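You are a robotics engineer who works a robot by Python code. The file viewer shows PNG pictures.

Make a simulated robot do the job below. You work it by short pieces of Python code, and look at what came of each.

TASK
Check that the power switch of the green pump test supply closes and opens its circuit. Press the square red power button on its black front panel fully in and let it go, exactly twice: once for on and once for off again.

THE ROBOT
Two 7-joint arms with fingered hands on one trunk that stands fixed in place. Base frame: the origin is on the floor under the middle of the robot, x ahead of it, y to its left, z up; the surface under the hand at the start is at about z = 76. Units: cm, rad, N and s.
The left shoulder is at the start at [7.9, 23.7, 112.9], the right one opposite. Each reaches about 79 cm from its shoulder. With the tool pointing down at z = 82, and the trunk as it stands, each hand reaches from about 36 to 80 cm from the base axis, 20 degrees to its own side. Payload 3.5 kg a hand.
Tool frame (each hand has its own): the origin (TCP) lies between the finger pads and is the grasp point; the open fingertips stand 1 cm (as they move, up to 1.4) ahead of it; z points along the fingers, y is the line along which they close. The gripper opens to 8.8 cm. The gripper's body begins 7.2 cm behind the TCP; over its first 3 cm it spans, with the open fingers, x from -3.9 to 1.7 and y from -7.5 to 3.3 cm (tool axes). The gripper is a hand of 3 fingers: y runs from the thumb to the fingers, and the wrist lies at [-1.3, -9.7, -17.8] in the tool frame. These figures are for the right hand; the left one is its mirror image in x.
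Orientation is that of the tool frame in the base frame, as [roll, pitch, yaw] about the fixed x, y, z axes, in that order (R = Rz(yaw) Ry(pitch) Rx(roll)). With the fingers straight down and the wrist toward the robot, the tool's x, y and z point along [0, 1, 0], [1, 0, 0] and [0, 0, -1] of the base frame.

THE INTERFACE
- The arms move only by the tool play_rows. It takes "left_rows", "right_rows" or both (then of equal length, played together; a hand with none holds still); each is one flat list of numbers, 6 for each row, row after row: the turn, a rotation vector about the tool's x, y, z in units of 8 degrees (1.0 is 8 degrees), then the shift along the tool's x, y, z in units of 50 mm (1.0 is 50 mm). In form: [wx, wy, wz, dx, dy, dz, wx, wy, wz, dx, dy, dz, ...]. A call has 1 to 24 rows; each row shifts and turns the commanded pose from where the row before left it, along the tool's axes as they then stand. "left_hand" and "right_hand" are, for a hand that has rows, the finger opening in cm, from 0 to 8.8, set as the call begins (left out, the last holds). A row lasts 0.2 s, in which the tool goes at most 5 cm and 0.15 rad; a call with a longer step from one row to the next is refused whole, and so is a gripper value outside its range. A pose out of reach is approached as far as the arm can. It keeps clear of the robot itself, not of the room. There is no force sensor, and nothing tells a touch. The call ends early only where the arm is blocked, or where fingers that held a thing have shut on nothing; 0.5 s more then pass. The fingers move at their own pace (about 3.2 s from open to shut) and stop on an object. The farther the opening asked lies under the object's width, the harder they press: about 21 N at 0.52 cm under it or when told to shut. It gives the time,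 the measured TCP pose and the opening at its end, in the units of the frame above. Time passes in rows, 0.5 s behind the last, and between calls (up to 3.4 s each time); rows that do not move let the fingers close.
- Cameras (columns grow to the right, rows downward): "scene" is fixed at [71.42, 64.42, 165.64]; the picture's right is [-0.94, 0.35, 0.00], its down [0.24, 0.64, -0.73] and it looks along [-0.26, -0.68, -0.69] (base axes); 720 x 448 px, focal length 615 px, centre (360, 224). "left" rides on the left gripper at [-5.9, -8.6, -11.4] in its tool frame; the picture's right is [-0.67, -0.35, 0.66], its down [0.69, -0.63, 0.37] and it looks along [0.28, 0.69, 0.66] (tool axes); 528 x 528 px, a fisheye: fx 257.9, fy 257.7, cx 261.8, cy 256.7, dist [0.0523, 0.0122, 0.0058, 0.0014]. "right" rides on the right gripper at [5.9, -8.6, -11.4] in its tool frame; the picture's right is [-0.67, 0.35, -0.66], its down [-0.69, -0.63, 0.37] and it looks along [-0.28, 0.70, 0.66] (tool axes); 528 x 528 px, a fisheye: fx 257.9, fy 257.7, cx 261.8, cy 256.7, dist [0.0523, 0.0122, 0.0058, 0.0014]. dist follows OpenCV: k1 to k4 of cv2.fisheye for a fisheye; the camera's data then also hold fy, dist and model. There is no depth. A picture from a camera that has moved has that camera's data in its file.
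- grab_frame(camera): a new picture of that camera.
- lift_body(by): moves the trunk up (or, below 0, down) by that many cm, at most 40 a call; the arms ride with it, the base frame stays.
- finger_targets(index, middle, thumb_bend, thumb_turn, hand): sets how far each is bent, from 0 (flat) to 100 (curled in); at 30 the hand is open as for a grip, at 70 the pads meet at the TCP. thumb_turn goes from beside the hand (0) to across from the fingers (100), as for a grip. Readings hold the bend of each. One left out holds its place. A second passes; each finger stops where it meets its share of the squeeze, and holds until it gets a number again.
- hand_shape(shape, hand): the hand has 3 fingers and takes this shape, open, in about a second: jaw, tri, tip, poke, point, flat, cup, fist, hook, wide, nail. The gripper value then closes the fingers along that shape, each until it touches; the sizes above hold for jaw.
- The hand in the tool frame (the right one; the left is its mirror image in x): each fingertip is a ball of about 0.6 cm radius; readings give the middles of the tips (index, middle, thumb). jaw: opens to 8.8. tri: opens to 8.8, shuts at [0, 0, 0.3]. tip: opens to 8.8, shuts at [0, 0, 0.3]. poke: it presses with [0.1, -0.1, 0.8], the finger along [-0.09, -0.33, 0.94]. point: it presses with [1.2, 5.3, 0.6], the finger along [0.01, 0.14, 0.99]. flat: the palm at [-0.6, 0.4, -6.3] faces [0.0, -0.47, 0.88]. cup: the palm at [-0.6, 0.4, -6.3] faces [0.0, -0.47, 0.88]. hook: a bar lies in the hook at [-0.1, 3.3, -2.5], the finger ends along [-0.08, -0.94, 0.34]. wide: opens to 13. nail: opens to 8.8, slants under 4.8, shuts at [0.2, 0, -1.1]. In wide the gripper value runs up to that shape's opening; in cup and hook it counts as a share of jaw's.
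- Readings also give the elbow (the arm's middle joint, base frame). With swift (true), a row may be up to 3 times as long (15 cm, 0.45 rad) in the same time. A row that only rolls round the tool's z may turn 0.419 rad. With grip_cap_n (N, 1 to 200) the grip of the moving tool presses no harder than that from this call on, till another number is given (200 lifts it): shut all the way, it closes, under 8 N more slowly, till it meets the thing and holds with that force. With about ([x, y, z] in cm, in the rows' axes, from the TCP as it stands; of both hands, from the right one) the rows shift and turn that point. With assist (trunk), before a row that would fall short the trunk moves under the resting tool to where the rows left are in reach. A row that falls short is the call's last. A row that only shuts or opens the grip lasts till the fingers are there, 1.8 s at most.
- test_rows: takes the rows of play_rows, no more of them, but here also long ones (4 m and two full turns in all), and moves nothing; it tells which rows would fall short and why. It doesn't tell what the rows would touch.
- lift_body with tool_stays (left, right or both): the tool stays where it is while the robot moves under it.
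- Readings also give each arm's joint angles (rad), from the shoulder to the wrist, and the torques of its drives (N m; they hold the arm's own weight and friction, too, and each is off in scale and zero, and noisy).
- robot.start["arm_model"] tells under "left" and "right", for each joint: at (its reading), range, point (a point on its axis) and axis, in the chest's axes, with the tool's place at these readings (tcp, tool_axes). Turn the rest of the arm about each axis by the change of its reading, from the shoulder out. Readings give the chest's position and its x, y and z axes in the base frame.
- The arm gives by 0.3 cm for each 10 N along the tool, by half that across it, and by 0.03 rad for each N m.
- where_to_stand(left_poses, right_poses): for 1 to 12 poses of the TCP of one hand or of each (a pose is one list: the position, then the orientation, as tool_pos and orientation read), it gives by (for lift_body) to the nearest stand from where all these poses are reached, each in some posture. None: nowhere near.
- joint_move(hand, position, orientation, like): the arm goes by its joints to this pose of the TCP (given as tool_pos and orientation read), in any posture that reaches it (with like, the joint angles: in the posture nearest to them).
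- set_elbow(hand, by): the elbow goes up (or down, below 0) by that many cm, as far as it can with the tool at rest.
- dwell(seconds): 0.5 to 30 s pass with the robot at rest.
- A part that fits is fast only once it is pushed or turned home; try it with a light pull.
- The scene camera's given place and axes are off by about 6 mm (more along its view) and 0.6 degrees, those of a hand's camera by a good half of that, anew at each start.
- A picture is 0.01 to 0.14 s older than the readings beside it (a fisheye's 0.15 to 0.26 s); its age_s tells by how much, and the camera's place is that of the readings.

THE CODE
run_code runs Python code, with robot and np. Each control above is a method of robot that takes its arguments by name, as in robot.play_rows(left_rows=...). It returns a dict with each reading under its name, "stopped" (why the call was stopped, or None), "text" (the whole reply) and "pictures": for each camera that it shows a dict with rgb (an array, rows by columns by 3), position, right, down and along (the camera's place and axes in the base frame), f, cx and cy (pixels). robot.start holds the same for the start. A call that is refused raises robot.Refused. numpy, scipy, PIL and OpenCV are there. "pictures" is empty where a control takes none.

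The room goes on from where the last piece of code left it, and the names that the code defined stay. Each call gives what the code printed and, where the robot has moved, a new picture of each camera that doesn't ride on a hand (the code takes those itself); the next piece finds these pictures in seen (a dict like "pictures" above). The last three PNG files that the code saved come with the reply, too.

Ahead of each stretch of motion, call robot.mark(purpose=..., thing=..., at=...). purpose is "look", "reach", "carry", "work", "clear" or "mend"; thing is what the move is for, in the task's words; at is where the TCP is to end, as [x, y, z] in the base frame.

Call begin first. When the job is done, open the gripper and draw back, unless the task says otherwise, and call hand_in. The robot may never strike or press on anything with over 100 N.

Request:
begin()

```text
The code runs in /workdir/runs/start0.
clock: 0.0
left_tool_pos: [47.76, 16.98, 95.17]
left_orientation: [-3.141, 0.0, 1.572]
left_opening: 8.74
left_shape: jaw
left_bend: [30.0, 30.0, 30.0, 97.0]
left_fingertips: [[-0.49, 4.88, 0.16], [0.92, 5.0, 0.3], [-0.02, -5.01, 0.17]]
left_joint angles: [1.121, 1.08, -0.798, 2.253, 1.504, -1.958, 1.904]
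left_joint torques: [11.05, 5.09, 5.53, 0.31, -0.19, -0.13, 0.11]
left_elbow: [28.95, 44.86, 107.41]
right_tool_pos: [46.31, -22.18, 103.21]
right_orientation: [-3.14, 0.0, 1.57]
right_opening: 8.76
right_shape: jaw
right_bend: [30.0, 30.0, 30.0, 97.0]
right_fingertips: [[0.5, 4.9, 0.25], [-0.84, 4.95, 0.33], [0.0, -5.02, 0.09]]
right_joint angles: [1.286, 1.403, -0.757, 2.297, 1.768, -1.805, 1.763]
right_joint torques: [7.67, 4.75, 4.8, -1.32, -0.34, 0.07, 0.01]
right_elbow: [24.29, -49.37, 115.96]
trunk travel left (down, up): [-20.5, 25.0]
chest position: [2.31, -0.03, 112.64]
chest axes: [[0.9858, 0.0, -0.168], [0.0, 1.0, 0.0002], [0.168, -0.0002, 0.9858]]
at 0 s; pictures: scene
```

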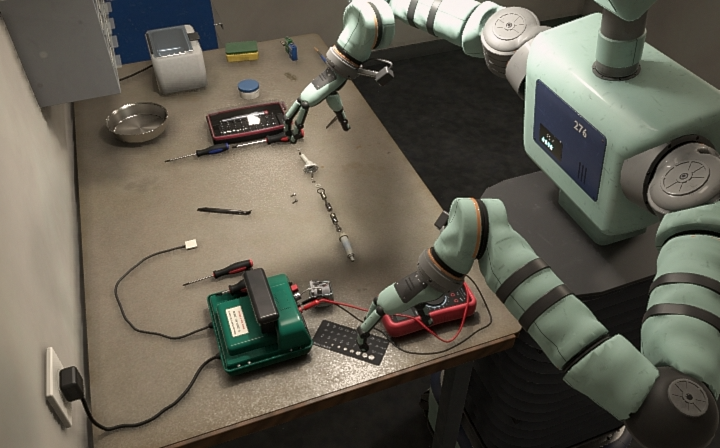

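```python
from PIL import Image
import json
print(robot.start.keys())
print(robot.start['arm_model'])
for c in ['scene','left','right']:
    r=robot.grab_frame(camera=c)
    p=r['pictures'][c]
    print({k:v for k,v in p.items() if k!='rgb'})
    globals()['p0_'+c]=p
im=Image.fromarray(p0_scene['rgb']).crop((170,230,510,410)).resize((1360,720),Image.LANCZOS); im.save('a.png')
Image.fromarray(p0_left['rgb']).resize((1056,1056),Image.LANCZOS).save('b.png')
Image.fromarray(p0_right['rgb']).resize((1056,1056),Image.LANCZOS).save('c.png')
```

```text
dict_keys(['stopped', 'text', 'clock', 'left_tool_pos', 'left_orientation', 'left_opening', 'left_shape', 'left_bend', 'left_fingertips', 'left_joint angles', 'left_joint torques', 'left_elbow', 'right_tool_pos', 'right_orientation', 'right_opening', 'right_shape', 'right_bend', 'right_fingertips', 'right_joint angles', 'right_joint torques', 'right_elbow', 'trunk travel left (down, up)', 'chest position', 'chest axes', 'pictures', 'arm_model'])
{'left': {'at': [1.12068, 1.08053, -0.79692, 2.25357, 1.50378, -1.95913, 1.90433], 'range': [[-1.15192, 2.96706], [-0.40143, 2.56563], [-2.56563, 2.56563], [0.03491, 2.51327], [-2.86234, 2.86234], [-2.86234, 2.86234], [-3.00197, 3.00197]], 'point': [[3.62, 17.32, 0.07], [5.41, 23.73, 1.15], [11.2, 30.63, 0.38], [26.87, 44.97, -0.72], [31.36, 36.86, 1.77], [34.92, 18.35, 6.5], [38.92, 18.35, 2.73]], 'axis': [[0.0009, -0.9554, -0.2953], [0.4322, -0.2659, 0.8617], [-0.6401, -0.7635, 0.0855], [0.1348, -0.2211, -0.9659], [-0.1829, 0.9525, -0.2436], [-0.9251, 0.2826, -0.2538], [-0.7287, -0.0002, 0.6849]], 'slides': [False, False, False, False, False, False, False], 'tcp': [47.48, 17.08, -9.38], 'tool_axes': [[-0.0008, 1.0, -0.0006], [0.9855, 0.0009, 0.1698], [0.1698, -0.0004, -0.9855]]}, 'right':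 {'at': [1.28683, 1.40255, -0.75817, 2.29755, 1.76889, -1.80502, 1.76243], 'range': [[-1.15192, 2.96706], [-0.40143, 2.56563], [-2.56563, 2.56563], [0.03491, 2.51327], [-2.86234, 2.86234], [-2.86234, 2.86234], [-3.00197, 3.00197]], 'point': [[3.62, -17.28, 0.08], [5.53, -23.59, 1.46], [9.44, -31.63, 2.76], [20.85, -49.09, 7.0], [26.08, -41.64, 10.04], [31.98, -23.59, 14.16], [35.99, -23.59, 10.4]], 'axis': [[-0.001, -0.9553, 0.2957], [-0.2773, -0.2839, -0.9179], [0.4327, -0.8899, 0.1445], [-0.4321, -0.0641, 0.8995], [0.3037, 0.9288, 0.2121], [0.9465, 0.1657, 0.2771], [0.7289, 0.0, -0.6846]], 'slides': [False, False, False, False, False, False, False], 'tcp': [44.55, -22.32, -1.71], 'tool_axes': [[-0.0006, 1.0, -0.0006], [0.9854, 0.0007, 0.1701], [0.1701, -0.0005, -0.9854]]}}
{'position': array([ 71.42,  64.42, 165.64]), 'right': array([-0.9357,  0.3529,  0.    ]), 'down': array([ 0.2421,  0.6418, -0.7276]), 'along': array([-0.2568, -0.6808, -0.686 ]), 'f': 615.4, 'cx': 360.0, 'cy': 224.0, 'age_s': 0.018}
{'position': array([ 39.28,  11.02, 106.58]), 'right': array([-0.3503, -0.6705, -0.6541]), 'down': array([-0.6307,  0.6851, -0.3645]), 'along': array([ 0.6925,  0.2849, -0.6629]), 'f': 257.9, 'cx': 261.8, 'cy': 256.7, 'fy': 257.7, 'dist': array([0.0523, 0.0122, 0.0058, 0.0014]), 'model': 'fisheye', 'age_s': 0.195}
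{'position': array([ 37.69, -16.54, 114.57]), 'right': array([ 0.3507, -0.669 ,  0.6553]), 'down': array([-0.629 , -0.6867, -0.3644]), 'along': array([ 0.6938, -0.2843, -0.6616]), 'f': 257.9, 'cx': 261.8, 'cy': 256.7, 'fy': 257.7, 'dist': array([0.0523, 0.0122, 0.0058, 0.0014]), 'model': 'fisheye', 'age_s': 0.214}
at 0 s; pictures: a.png, b.png, c.png
```

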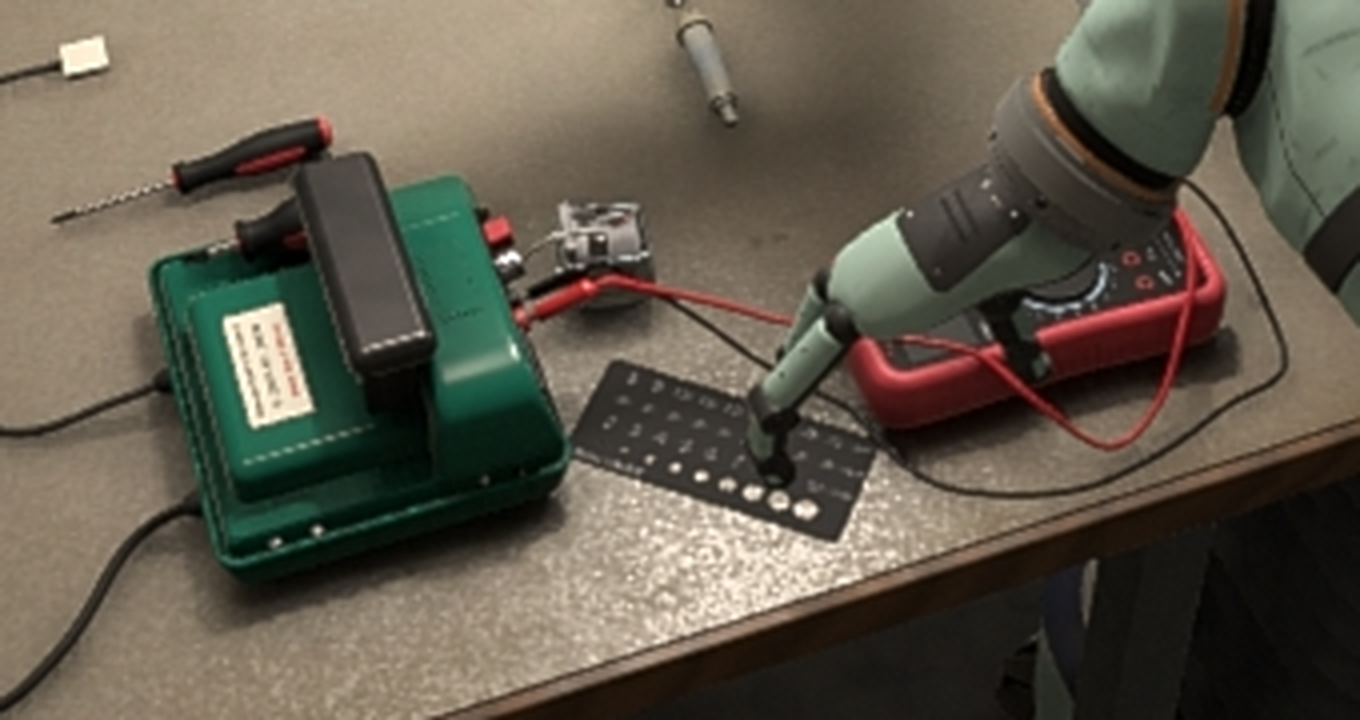

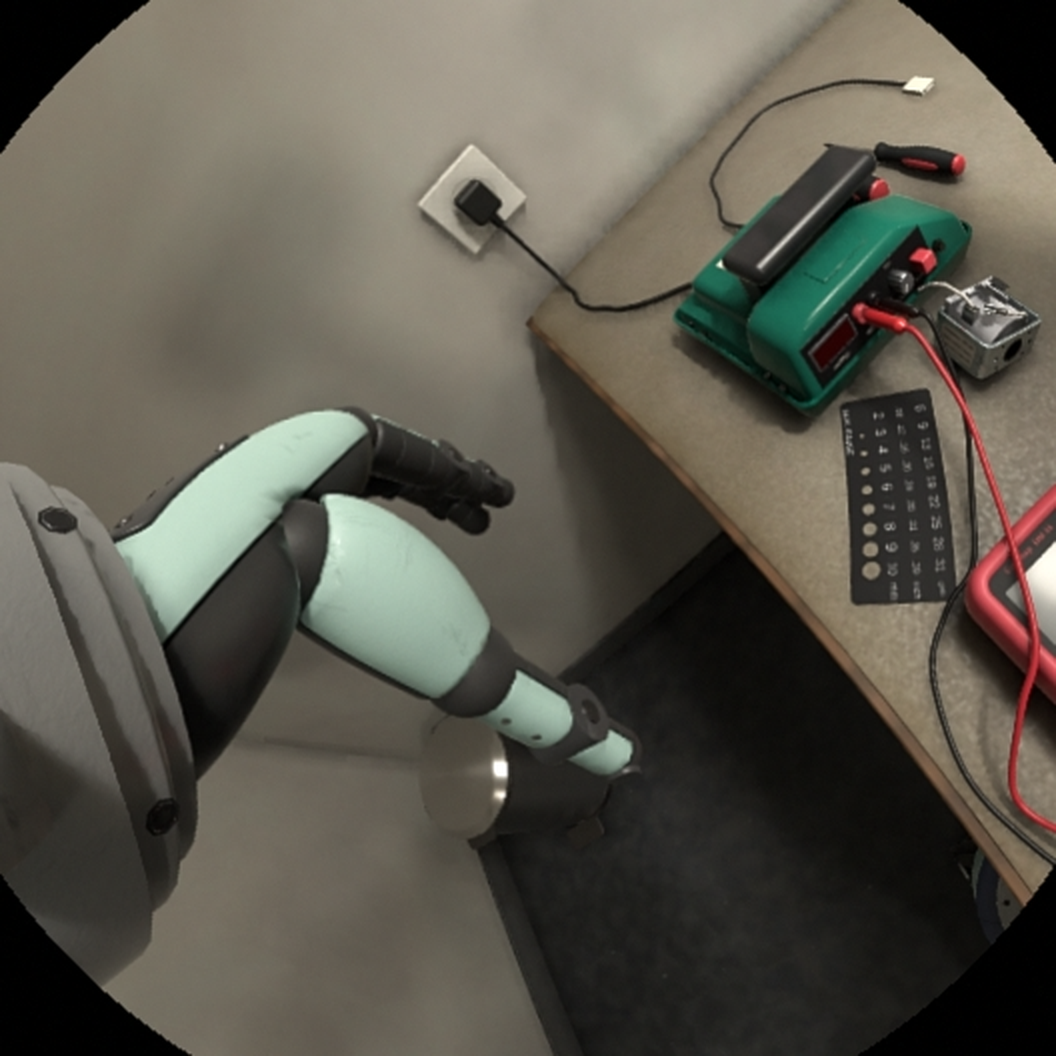

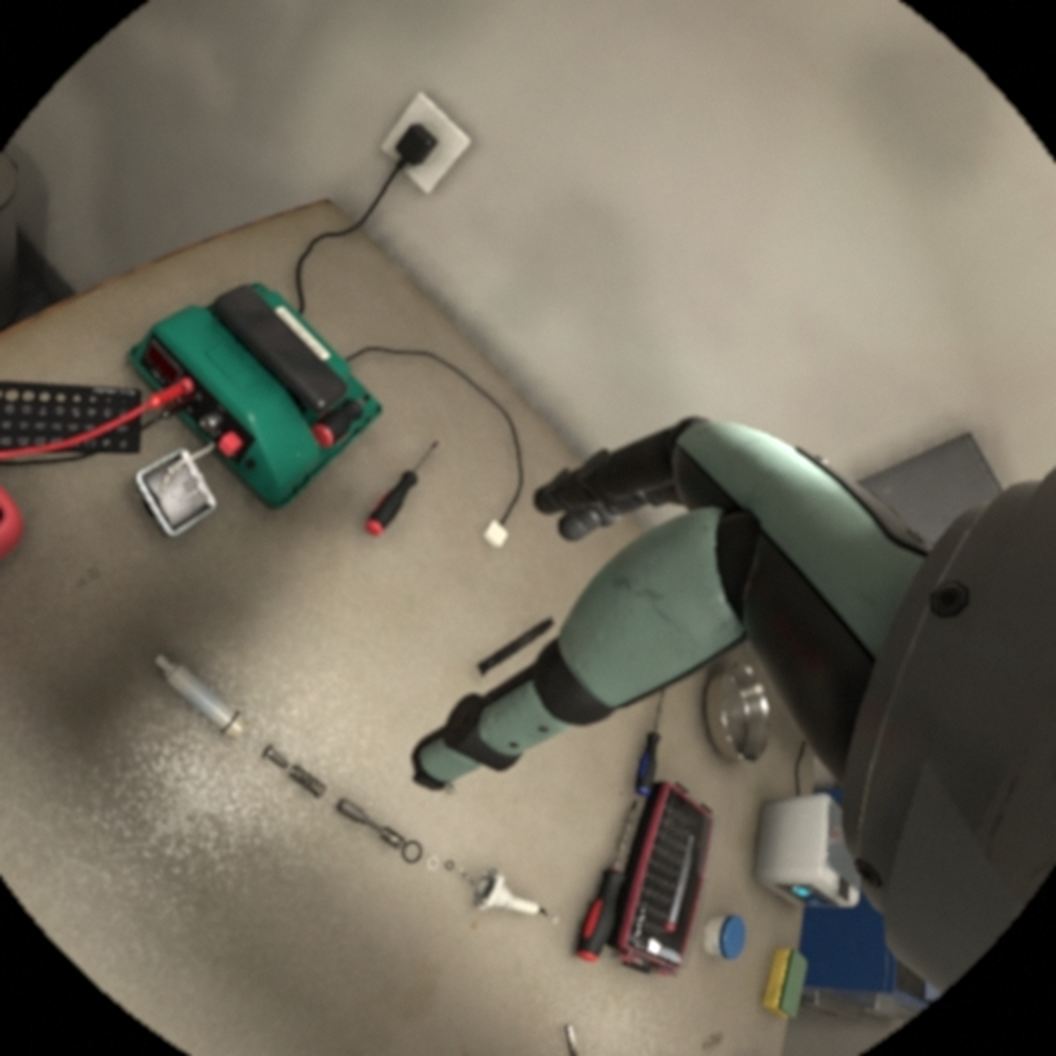

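```python
import cv2
from PIL import ImageDraw
def zoom(p,box,s,name,grid=10,gamma=1.0):
    a=p['rgb']
    if gamma!=1: a=(255*(a/255.)**gamma).astype(np.uint8)
    im=Image.fromarray(a).crop(box).resize(((box[2]-box[0])*s,(box[3]-box[1])*s),Image.BICUBIC)
    d=ImageDraw.Draw(im)
    for x in range(box[0],box[2]):
        if x%grid==0:
            X=(x-box[0]+.5)*s; d.line([(X,0),(X,8)],fill='yellow'); d.text((X+2,8),str(x),fill='yellow')
    for y in range(box[1],box[3]):
        if y%grid==0:
            Y=(y-box[1]+.5)*s; d.line([(0,Y),(8,Y)],fill='yellow'); d.text((10,Y-4),str(y),fill='yellow')
    im.save(name); return im
def avg(c,n=6):
    ps=[robot.grab_frame(camera=c)['pictures'][c] for i in range(n)]
    p=dict(ps[-1]); p['rgb']=np.mean([q['rgb'] for q in ps],0).astype(np.uint8); return p
p0_scene=avg('scene');p0_left=avg('left');p0_right=avg('right')
zoom(p0_scene,(265,260,345,340),12,'a.png',gamma=.7)
zoom(p0_left,(390,90,528,210),8,'b.png',gamma=.7)
zoom(p0_right,(55,155,175,275),8,'c.png',gamma=.7)
```

```text
at 0 s; pictures: a.png, b.png, c.png
```

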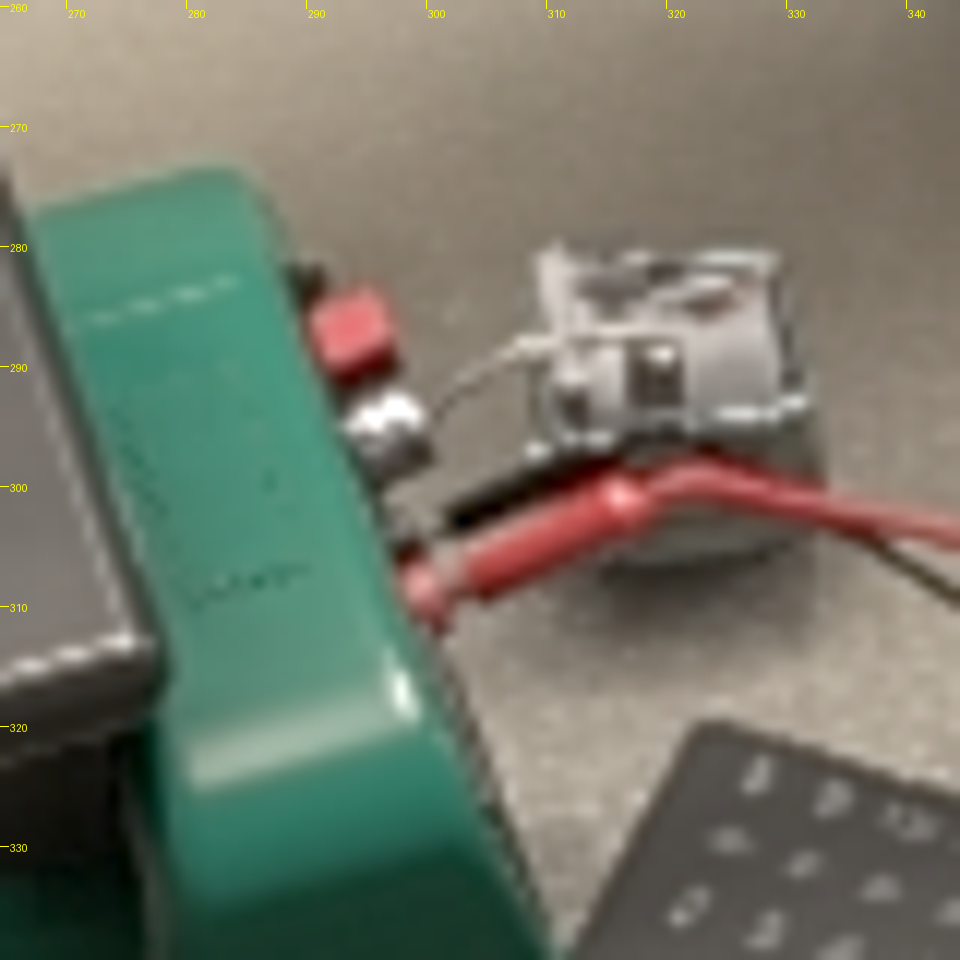

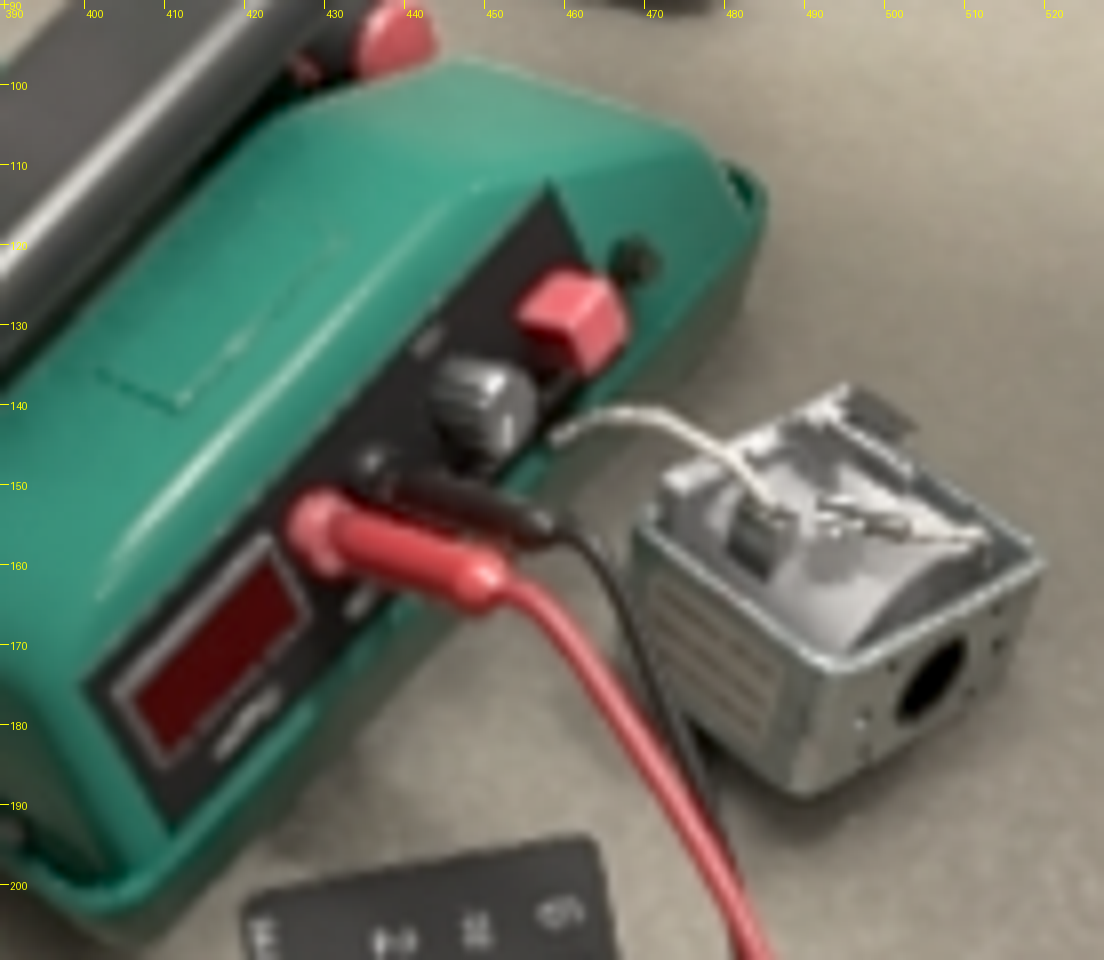

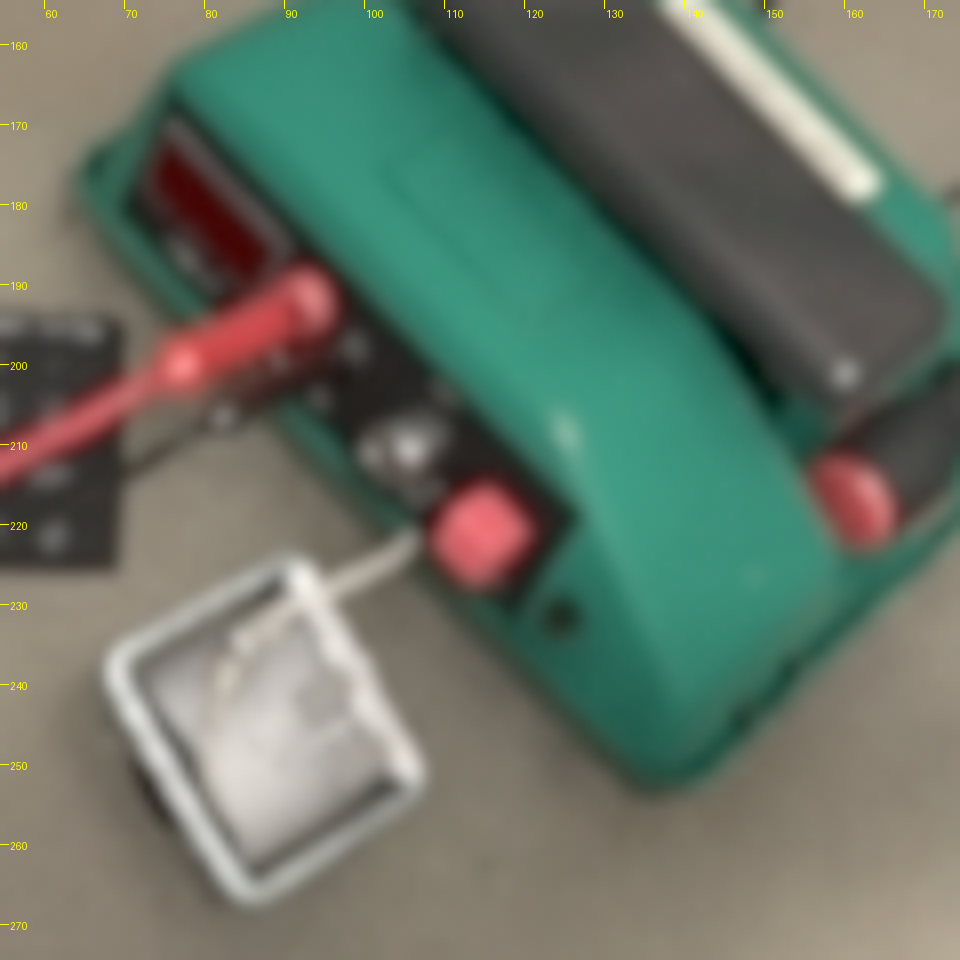

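```python
from scipy.spatial.transform import Rotation as Rot
np.set_printoptions(precision=3,suppress=True)
def ray(p,uv):
    u,v=uv
    if p.get('model')=='fisheye':
        x=(u-p['cx'])/p['f']; y=(v-p['cy'])/p['fy']; td=np.hypot(x,y); t=td; k=p['dist']
        for i in range(30): t=td/(1+k[0]*t**2+k[1]*t**4+k[2]*t**6+k[3]*t**8)
        d=np.array([np.sin(t)*x/td,np.sin(t)*y/td,np.cos(t)])
    else:
        d=np.array([(u-p['cx'])/p['f'],(v-p['cy'])/p['f'],1])
    d=d[0]*p['right']+d[1]*p['down']+d[2]*p['along']
    return np.array(p['position']),d/np.linalg.norm(d)
def proj(p,X):
    d=np.array(X)-p['position']; x,y,z=d@p['right'],d@p['down'],d@p['along']
    if p.get('model')=='fisheye':
        r=np.hypot(x,y); t=np.arctan2(r,z); k=p['dist']; td=t*(1+k[0]*t**2+k[1]*t**4+k[2]*t**6+k[3]*t**8)
        return np.array([p['cx']+p['f']*td*x/r,p['cy']+p['fy']*td*y/r]).T
    return np.array([p['cx']+p['f']*x/z,p['cy']+p['f']*y/z]).T
def tri(obs):
    A=np.zeros((3,3));b=np.zeros(3)
    for p,uv in obs:
        o,d=ray(p,uv); M=np.eye(3)-np.outer(d,d); A+=M;b+=M@o
    X=np.linalg.solve(A,b)
    return X,[proj(p,X)-uv for p,uv in obs]
def onz(p,uv,z):
    o,d=ray(p,uv); return o+d*(z-o[2])/d[2]
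S=lambda x,y:(p0_scene,(265+x/12-.5,260+y/12-.5))
L=lambda x,y:(p0_left,(390+x/8-.5,90+y/8-.5))
Rr=lambda x,y:(p0_right,(55+x/8-.5,155+y/8-.5))
pts={'btn':[S(352,335),L(575,320),Rr(480,535)],
'screw':[S(305,280),L(636,262),Rr(560,616)],
'pTR':[L(550,180),Rr(578,515)],
'pTL':[L(80,685),Rr(175,95)],
'pBL':[L(172,835),Rr(122,210)],
'plugend':[S(622,497),L(482,580),Rr(183,365)],
'plugbase':[S(425,595),L(320,532),Rr(310,298)],
'knob':[S(390,432),L(485,408),Rr(402,452)],
'coilA':[S(810,402),L(835,668),Rr(112,668)],
'coilB':[S(775,258),L(1042,558),Rr(250,900)],
'coilC':[S(535,450),L(640,520),Rr(295,562)],
'coilD':[S(545,255),L(845,390),Rr(422,778)],
}
for k,o in pts.items():
    print(k,*tri(o)); 
    if len(o)==3: print('   LR',*tri(o[1:]))
```

```text
btn [56.723 -8.497 80.758] [array([ 0.13 , -0.556]), array([0.633, 1.8  ]), array([ 1.088, -0.907])]
   LR [56.596 -8.501 80.961] [array([1.308, 0.951]), array([ 0.817, -1.073])]
screw [ 57.015 -10.445  80.133] [array([-0.194, -0.839]), array([0.57 , 2.029]), array([ 0.713, -0.852])]
   LR [ 56.911 -10.472  80.356] [array([1.203, 0.865]), array([ 0.748, -0.996])]
pTR [57.546 -9.647 82.391] [array([1.77 , 1.235]), array([ 1.081, -1.453])]
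pTL [57.767  1.484 81.978] [array([1.723, 1.299]), array([ 1.063, -1.377])]
pBL [56.959  1.539 78.885] [array([1.016, 0.821]), array([ 0.669, -0.831])]
plugend [54.172 -3.076 81.914] [array([-0.174, -0.295]), array([1.051, 1.432]), array([ 0.712, -0.92 ])]
   LR [54.155 -3.103 81.98 ] [array([1.244, 0.961]), array([ 0.798, -0.984])]
plugbase [57.289 -3.006 81.098] [array([-0.422, -0.282]), array([0.994, 1.09 ]), array([ 0.238, -0.773])]
   LR [57.324 -3.042 81.108] [array([0.935, 0.717]), array([ 0.59 , -0.766])]
knob [56.769 -6.362 80.812] [array([ 0.033, -0.285]), array([1.224, 1.575]), array([ 1.08 , -1.171])]
   LR [56.709 -6.371 80.912] [array([1.547, 1.136]), array([ 0.969, -1.261])]
coilA [50.437 -5.853 79.585] [array([-0.318, -0.85 ]), array([0.599, 2.462]), array([ 0.89 , -0.887])]
   LR [50.375 -5.907 79.822] [array([1.393, 1.088]), array([ 0.928, -1.085])]
coilB [ 49.704 -10.104  78.152] [array([-0.72 , -1.089]), array([0.556, 2.627]), array([ 0.35 , -0.815])]
   LR [ 49.682 -10.175  78.4  ] [array([1.222, 0.913]), array([ 0.793, -0.963])]
coilC [54.422 -6.499 79.436] [array([ 0.697, -0.93 ]), array([-0.373,  2.389]), array([ 1.82 , -0.628])]
   LR [54.138 -6.49  79.883] [array([1.259, 0.958]), array([ 0.812, -1.016])]
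coilD [ 53.312 -10.683  79.004] [array([-0.981, -0.926]), array([1.624, 2.507]), array([ 0.253, -1.345])]
   LR [ 53.358 -10.778  79.113] [array([1.71 , 1.231]), array([ 1.081, -1.381])]
at 0 s; pictures: none, as the robot has not moved
```

```python
for k,o in {'wireend':[S(430,415),L(555,437),Rr(415,540)],'wiremid':[S(525,345),L(680,420),Rr(330,590)],'term':[S(660,352),L(775,510),Rr(240,640)]}.items():
    print(k,*tri(o))
robot.mark(purpose="reach",thing="square red power button",at=[54.0,-8.5,82.0])
r=robot.hand_shape(shape='poke',hand='right')
print(r['text'])
p1_scene=avg('scene');p1_right=avg('right')
zoom(p1_scene,(270,0,430,160),6,'a.png',gamma=.7)
zoom(p1_right,(0,0,528,528),2,'b.png',grid=50,gamma=.7)
```

```text
wireend [56.147 -7.356 79.735] [array([-1.14 ,  0.101]), array([2.542, 0.724]), array([-0.372, -1.437])]
wiremid [54.175 -7.57  80.591] [array([ 0.721, -0.916]), array([0.902, 3.282]), array([ 2.609, -1.669])]
term [52.317 -7.121 80.241] [array([ 0.062, -1.223]), array([0.49 , 3.345]), array([ 1.681, -1.226])]
clock: 1.6
left_tool_pos: [47.78, 17.0, 95.22]
left_orientation: [-3.141, 0.0, 1.57]
left_opening: 8.74
left_shape: jaw
left_bend: [30.0, 30.0, 30.0, 97.0]
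left_fingertips: [[-0.49, 4.88, 0.16], [0.92, 5.0, 0.3], [-0.02, -5.01, 0.17]]
left_joint angles: [1.122, 1.08, -0.796, 2.253, 1.506, -1.96, 1.902]
left_joint torques: [11.02, 4.87, 5.6, 0.25, -0.21, -0.11, 0.11]
left_elbow: [28.76, 44.77, 107.53]
right_tool_pos: [46.33, -22.17, 103.25]
right_orientation: [-3.14, 0.0, 1.57]
right_opening: 0.0
right_shape: poke
right_bend: [70.0, 90.0, 100.0, 94.0]
right_fingertips: [[0.19, 0.54, 0.46], [-0.64, -0.2, -3.5], [0.92, 0.17, -3.23]]
right_joint angles: [1.288, 1.401, -0.759, 2.295, 1.772, -1.806, 1.763]
right_joint torques: [7.82, 4.9, 4.76, -1.4, -0.32, 0.0, -0.02]
right_elbow: [24.29, -49.37, 115.96]
trunk travel left (down, up): [-20.5, 25.0]
chest position: [2.31, -0.03, 112.64]
chest axes: [[0.9858, 0.0, -0.168], [0.0, 1.0, 0.0002], [0.168, -0.0002, 0.9858]]
at 2 s; pictures: scene, a.png, b.png
```

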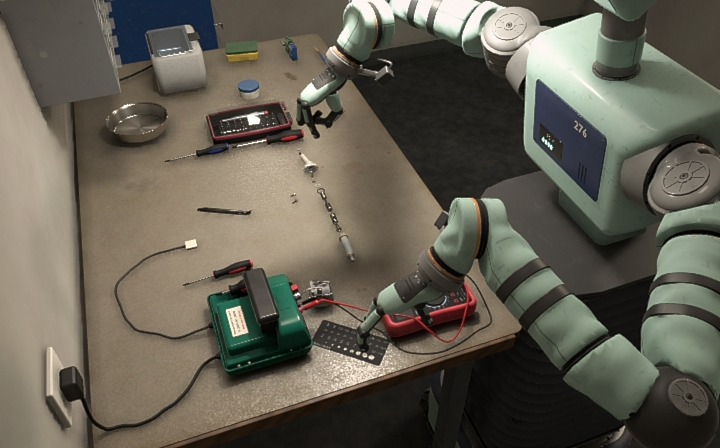

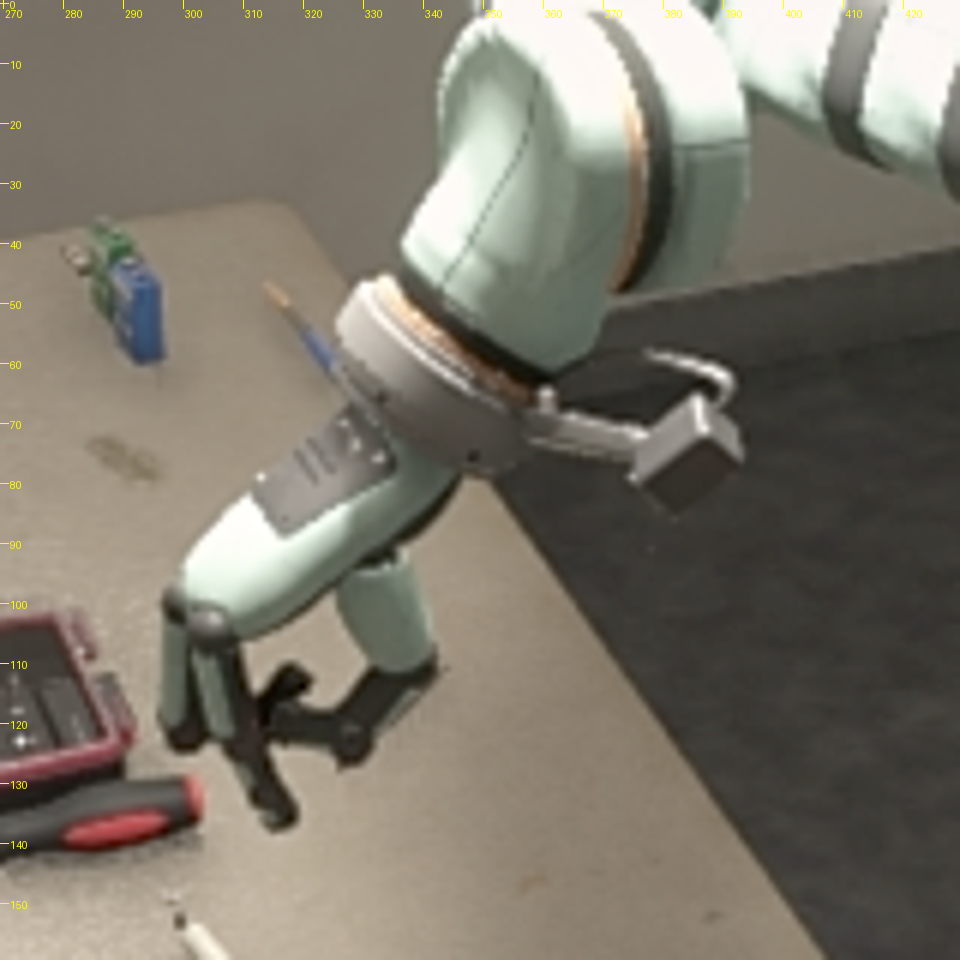

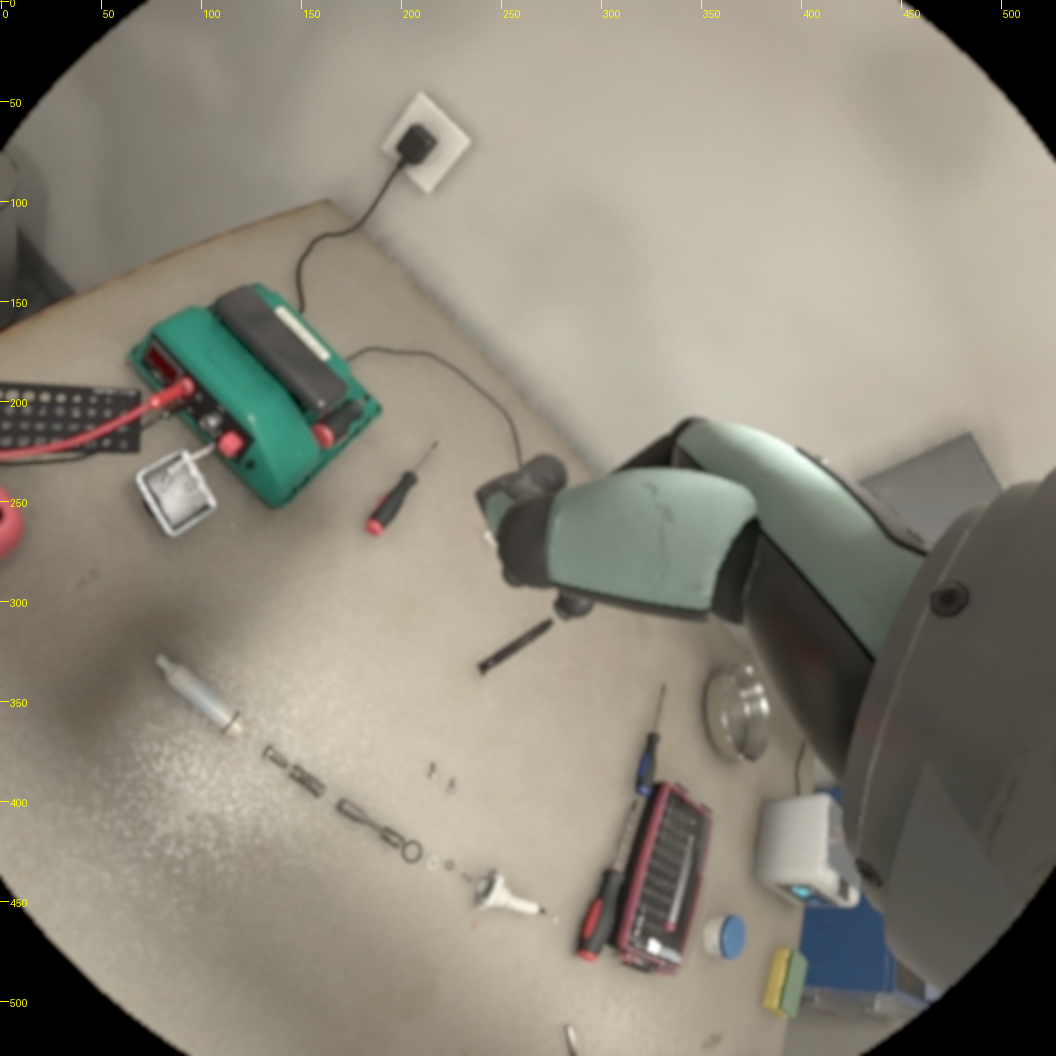

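```python
r=robot.grab_frame(camera='scene'); print(r['text'])
def pose(r,h='right'):
    return np.array(r[h+'_tool_pos']),Rot.from_euler('xyz',r[h+'_orientation']).as_matrix()
P1=np.array([46.33,-22.17,103.25]);R1=Rot.from_euler('xyz',[-3.14,0,1.57]).as_matrix()
def overlay(p,box,s,name,pts,gamma=.7,grid=10):
    im=zoom(p,box,s,name,gamma=gamma,grid=grid); d=ImageDraw.Draw(im)
    for k,X in pts.items():
        u,v=proj(p,X); x=(u-box[0]+.5)*s;y=(v-box[1]+.5)*s
        d.ellipse([x-3,y-3,x+3,y+3],outline='cyan'); d.text((x+5,y),k,fill='cyan')
    im.save(name)
tp={'i':[0.19,.54,.46],'m':[-.64,-.2,-3.5],'t':[.92,.17,-3.23],'cam':[5.9,-8.6,-11.4],'w':[-1.3,-9.7,-17.8],'p':[.1,-.1,.8]}
overlay(p1_scene,(285,60,400,150),10,'a.png',{k:P1+R1@np.array(v) for k,v in tp.items()},gamma=.5)
tp.pop('cam')
overlay(p1_right,(215,200,345,330),8,'b.png',{k:P1+R1@np.array(v) for k,v in tp.items()},gamma=.5)
zoom(p0_left,(445,112,477,144),30,'c.png',grid=2)
```

```text
taken
at 2 s; pictures: a.png, b.png, c.png
```

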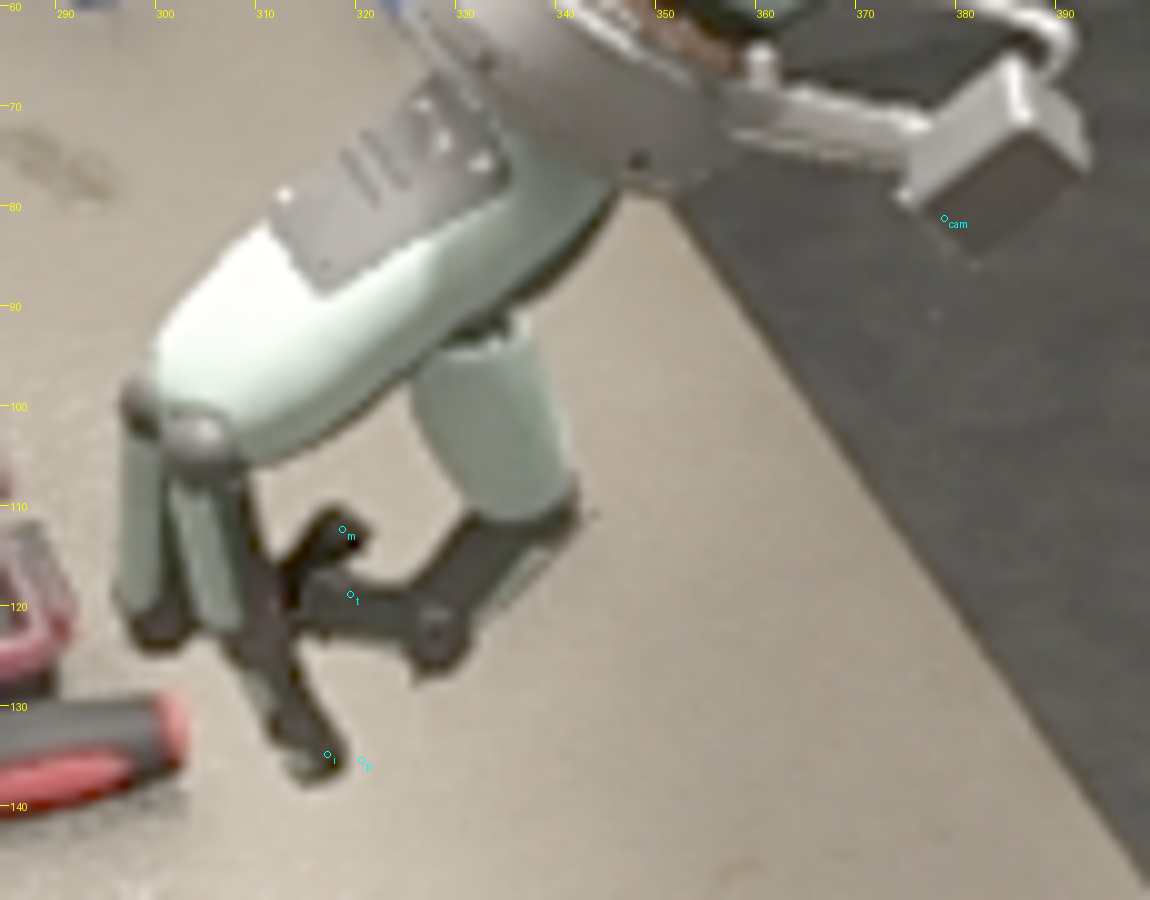

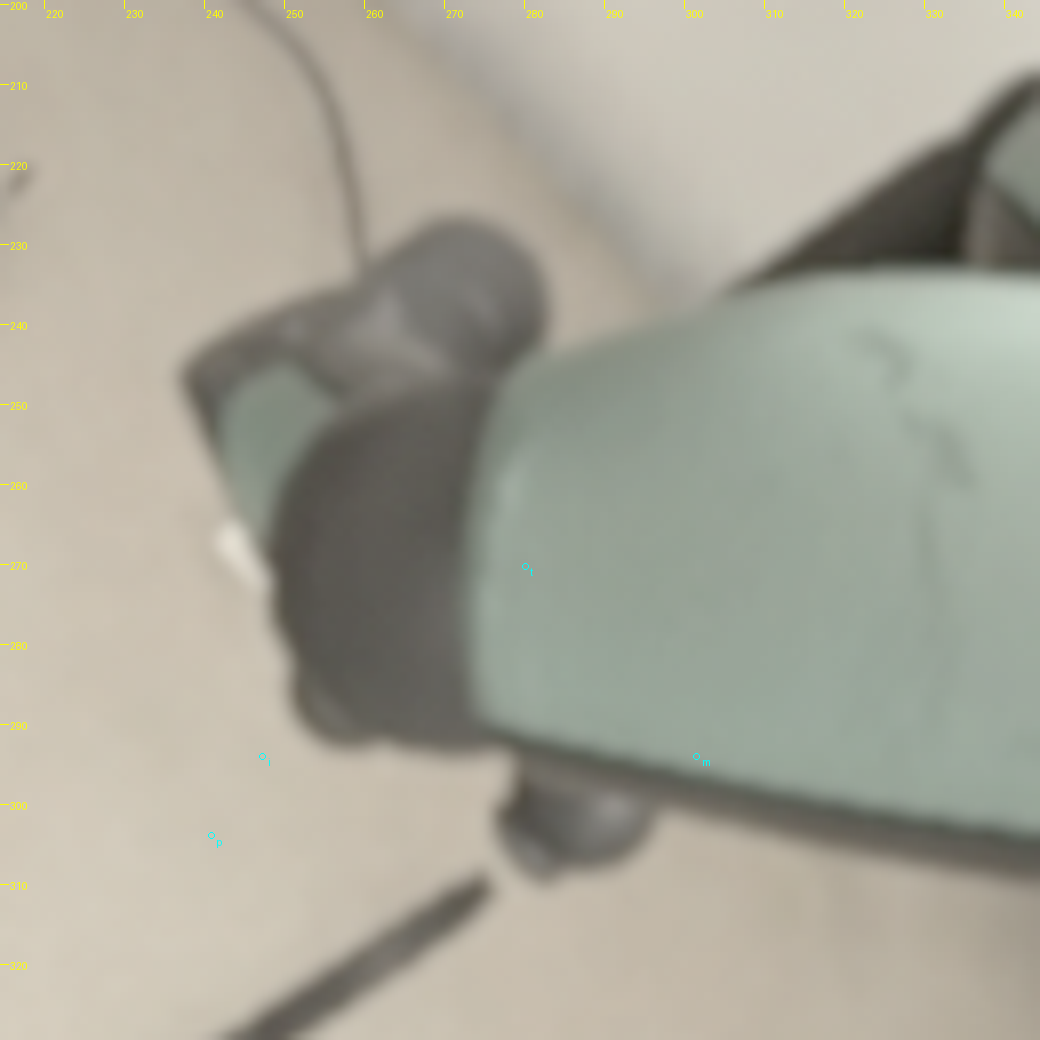

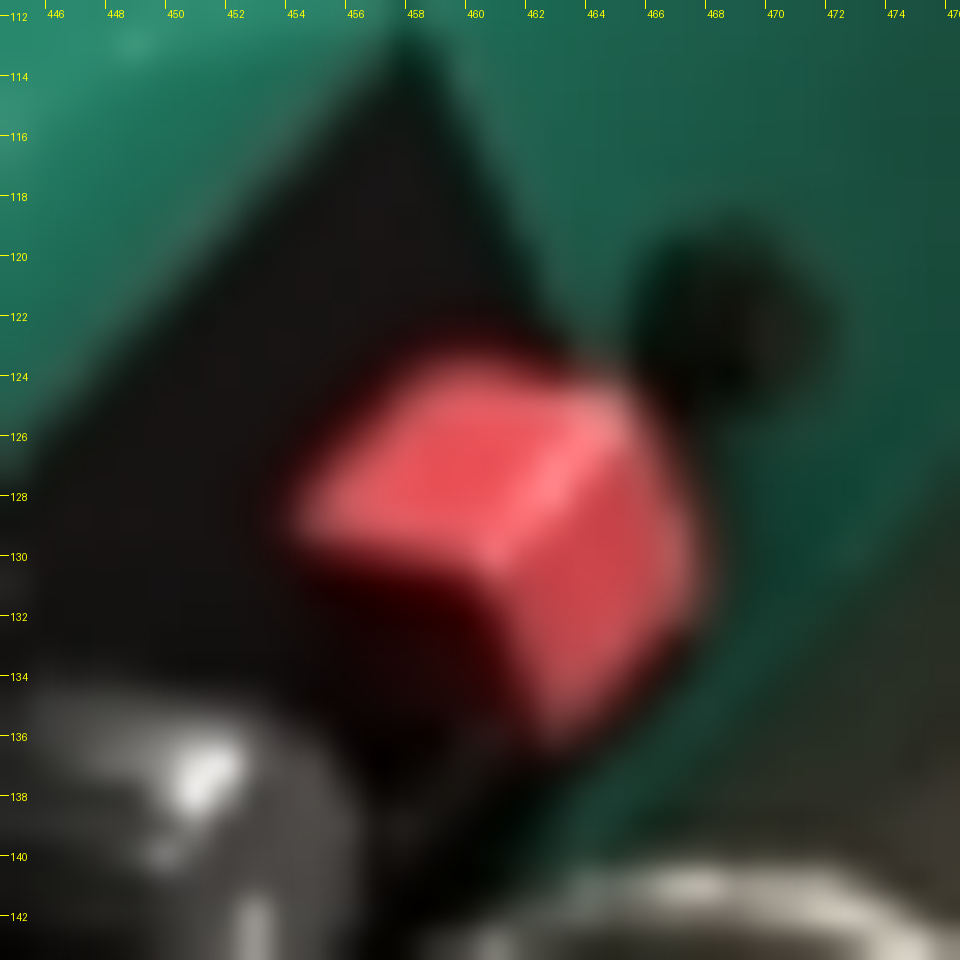

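```python
r=robot.dwell(seconds=0.5); print(r['right_fingertips'],r['right_bend'],r['right_tool_pos'],r['right_orientation'])
p2_scene=avg('scene');p2_right=avg('right');p2_left=avg('left')
P1,R1=pose(r)
tp=dict(zip('imt',r['right_fingertips']))
overlay(p2_scene,(285,60,400,150),10,'a.png',{k:P1+R1@np.array(v) for k,v in tp.items()},gamma=.5)
overlay(p2_right,(215,200,345,330),8,'b.png',{k:P1+R1@np.array(v) for k,v in tp.items()},gamma=.5)
P0,R0=pose(robot.start)
overlay(p0_right,(190,200,400,410),5,'c.png',{k:P0+R0@np.array(v) for k,v in zip('imt',robot.start['right_fingertips'])},gamma=.5)
```

```text
[[0.17, 0.14, 0.32], [-0.77, -0.35, -3.88], [0.51, -0.24, -3.38]] [71.0, 93.0, 100.0, 100.0] [46.33, -22.17, 103.25] [-3.14, 0.0, 1.57]
at 2 s; pictures: scene, a.png, b.png, c.png
```

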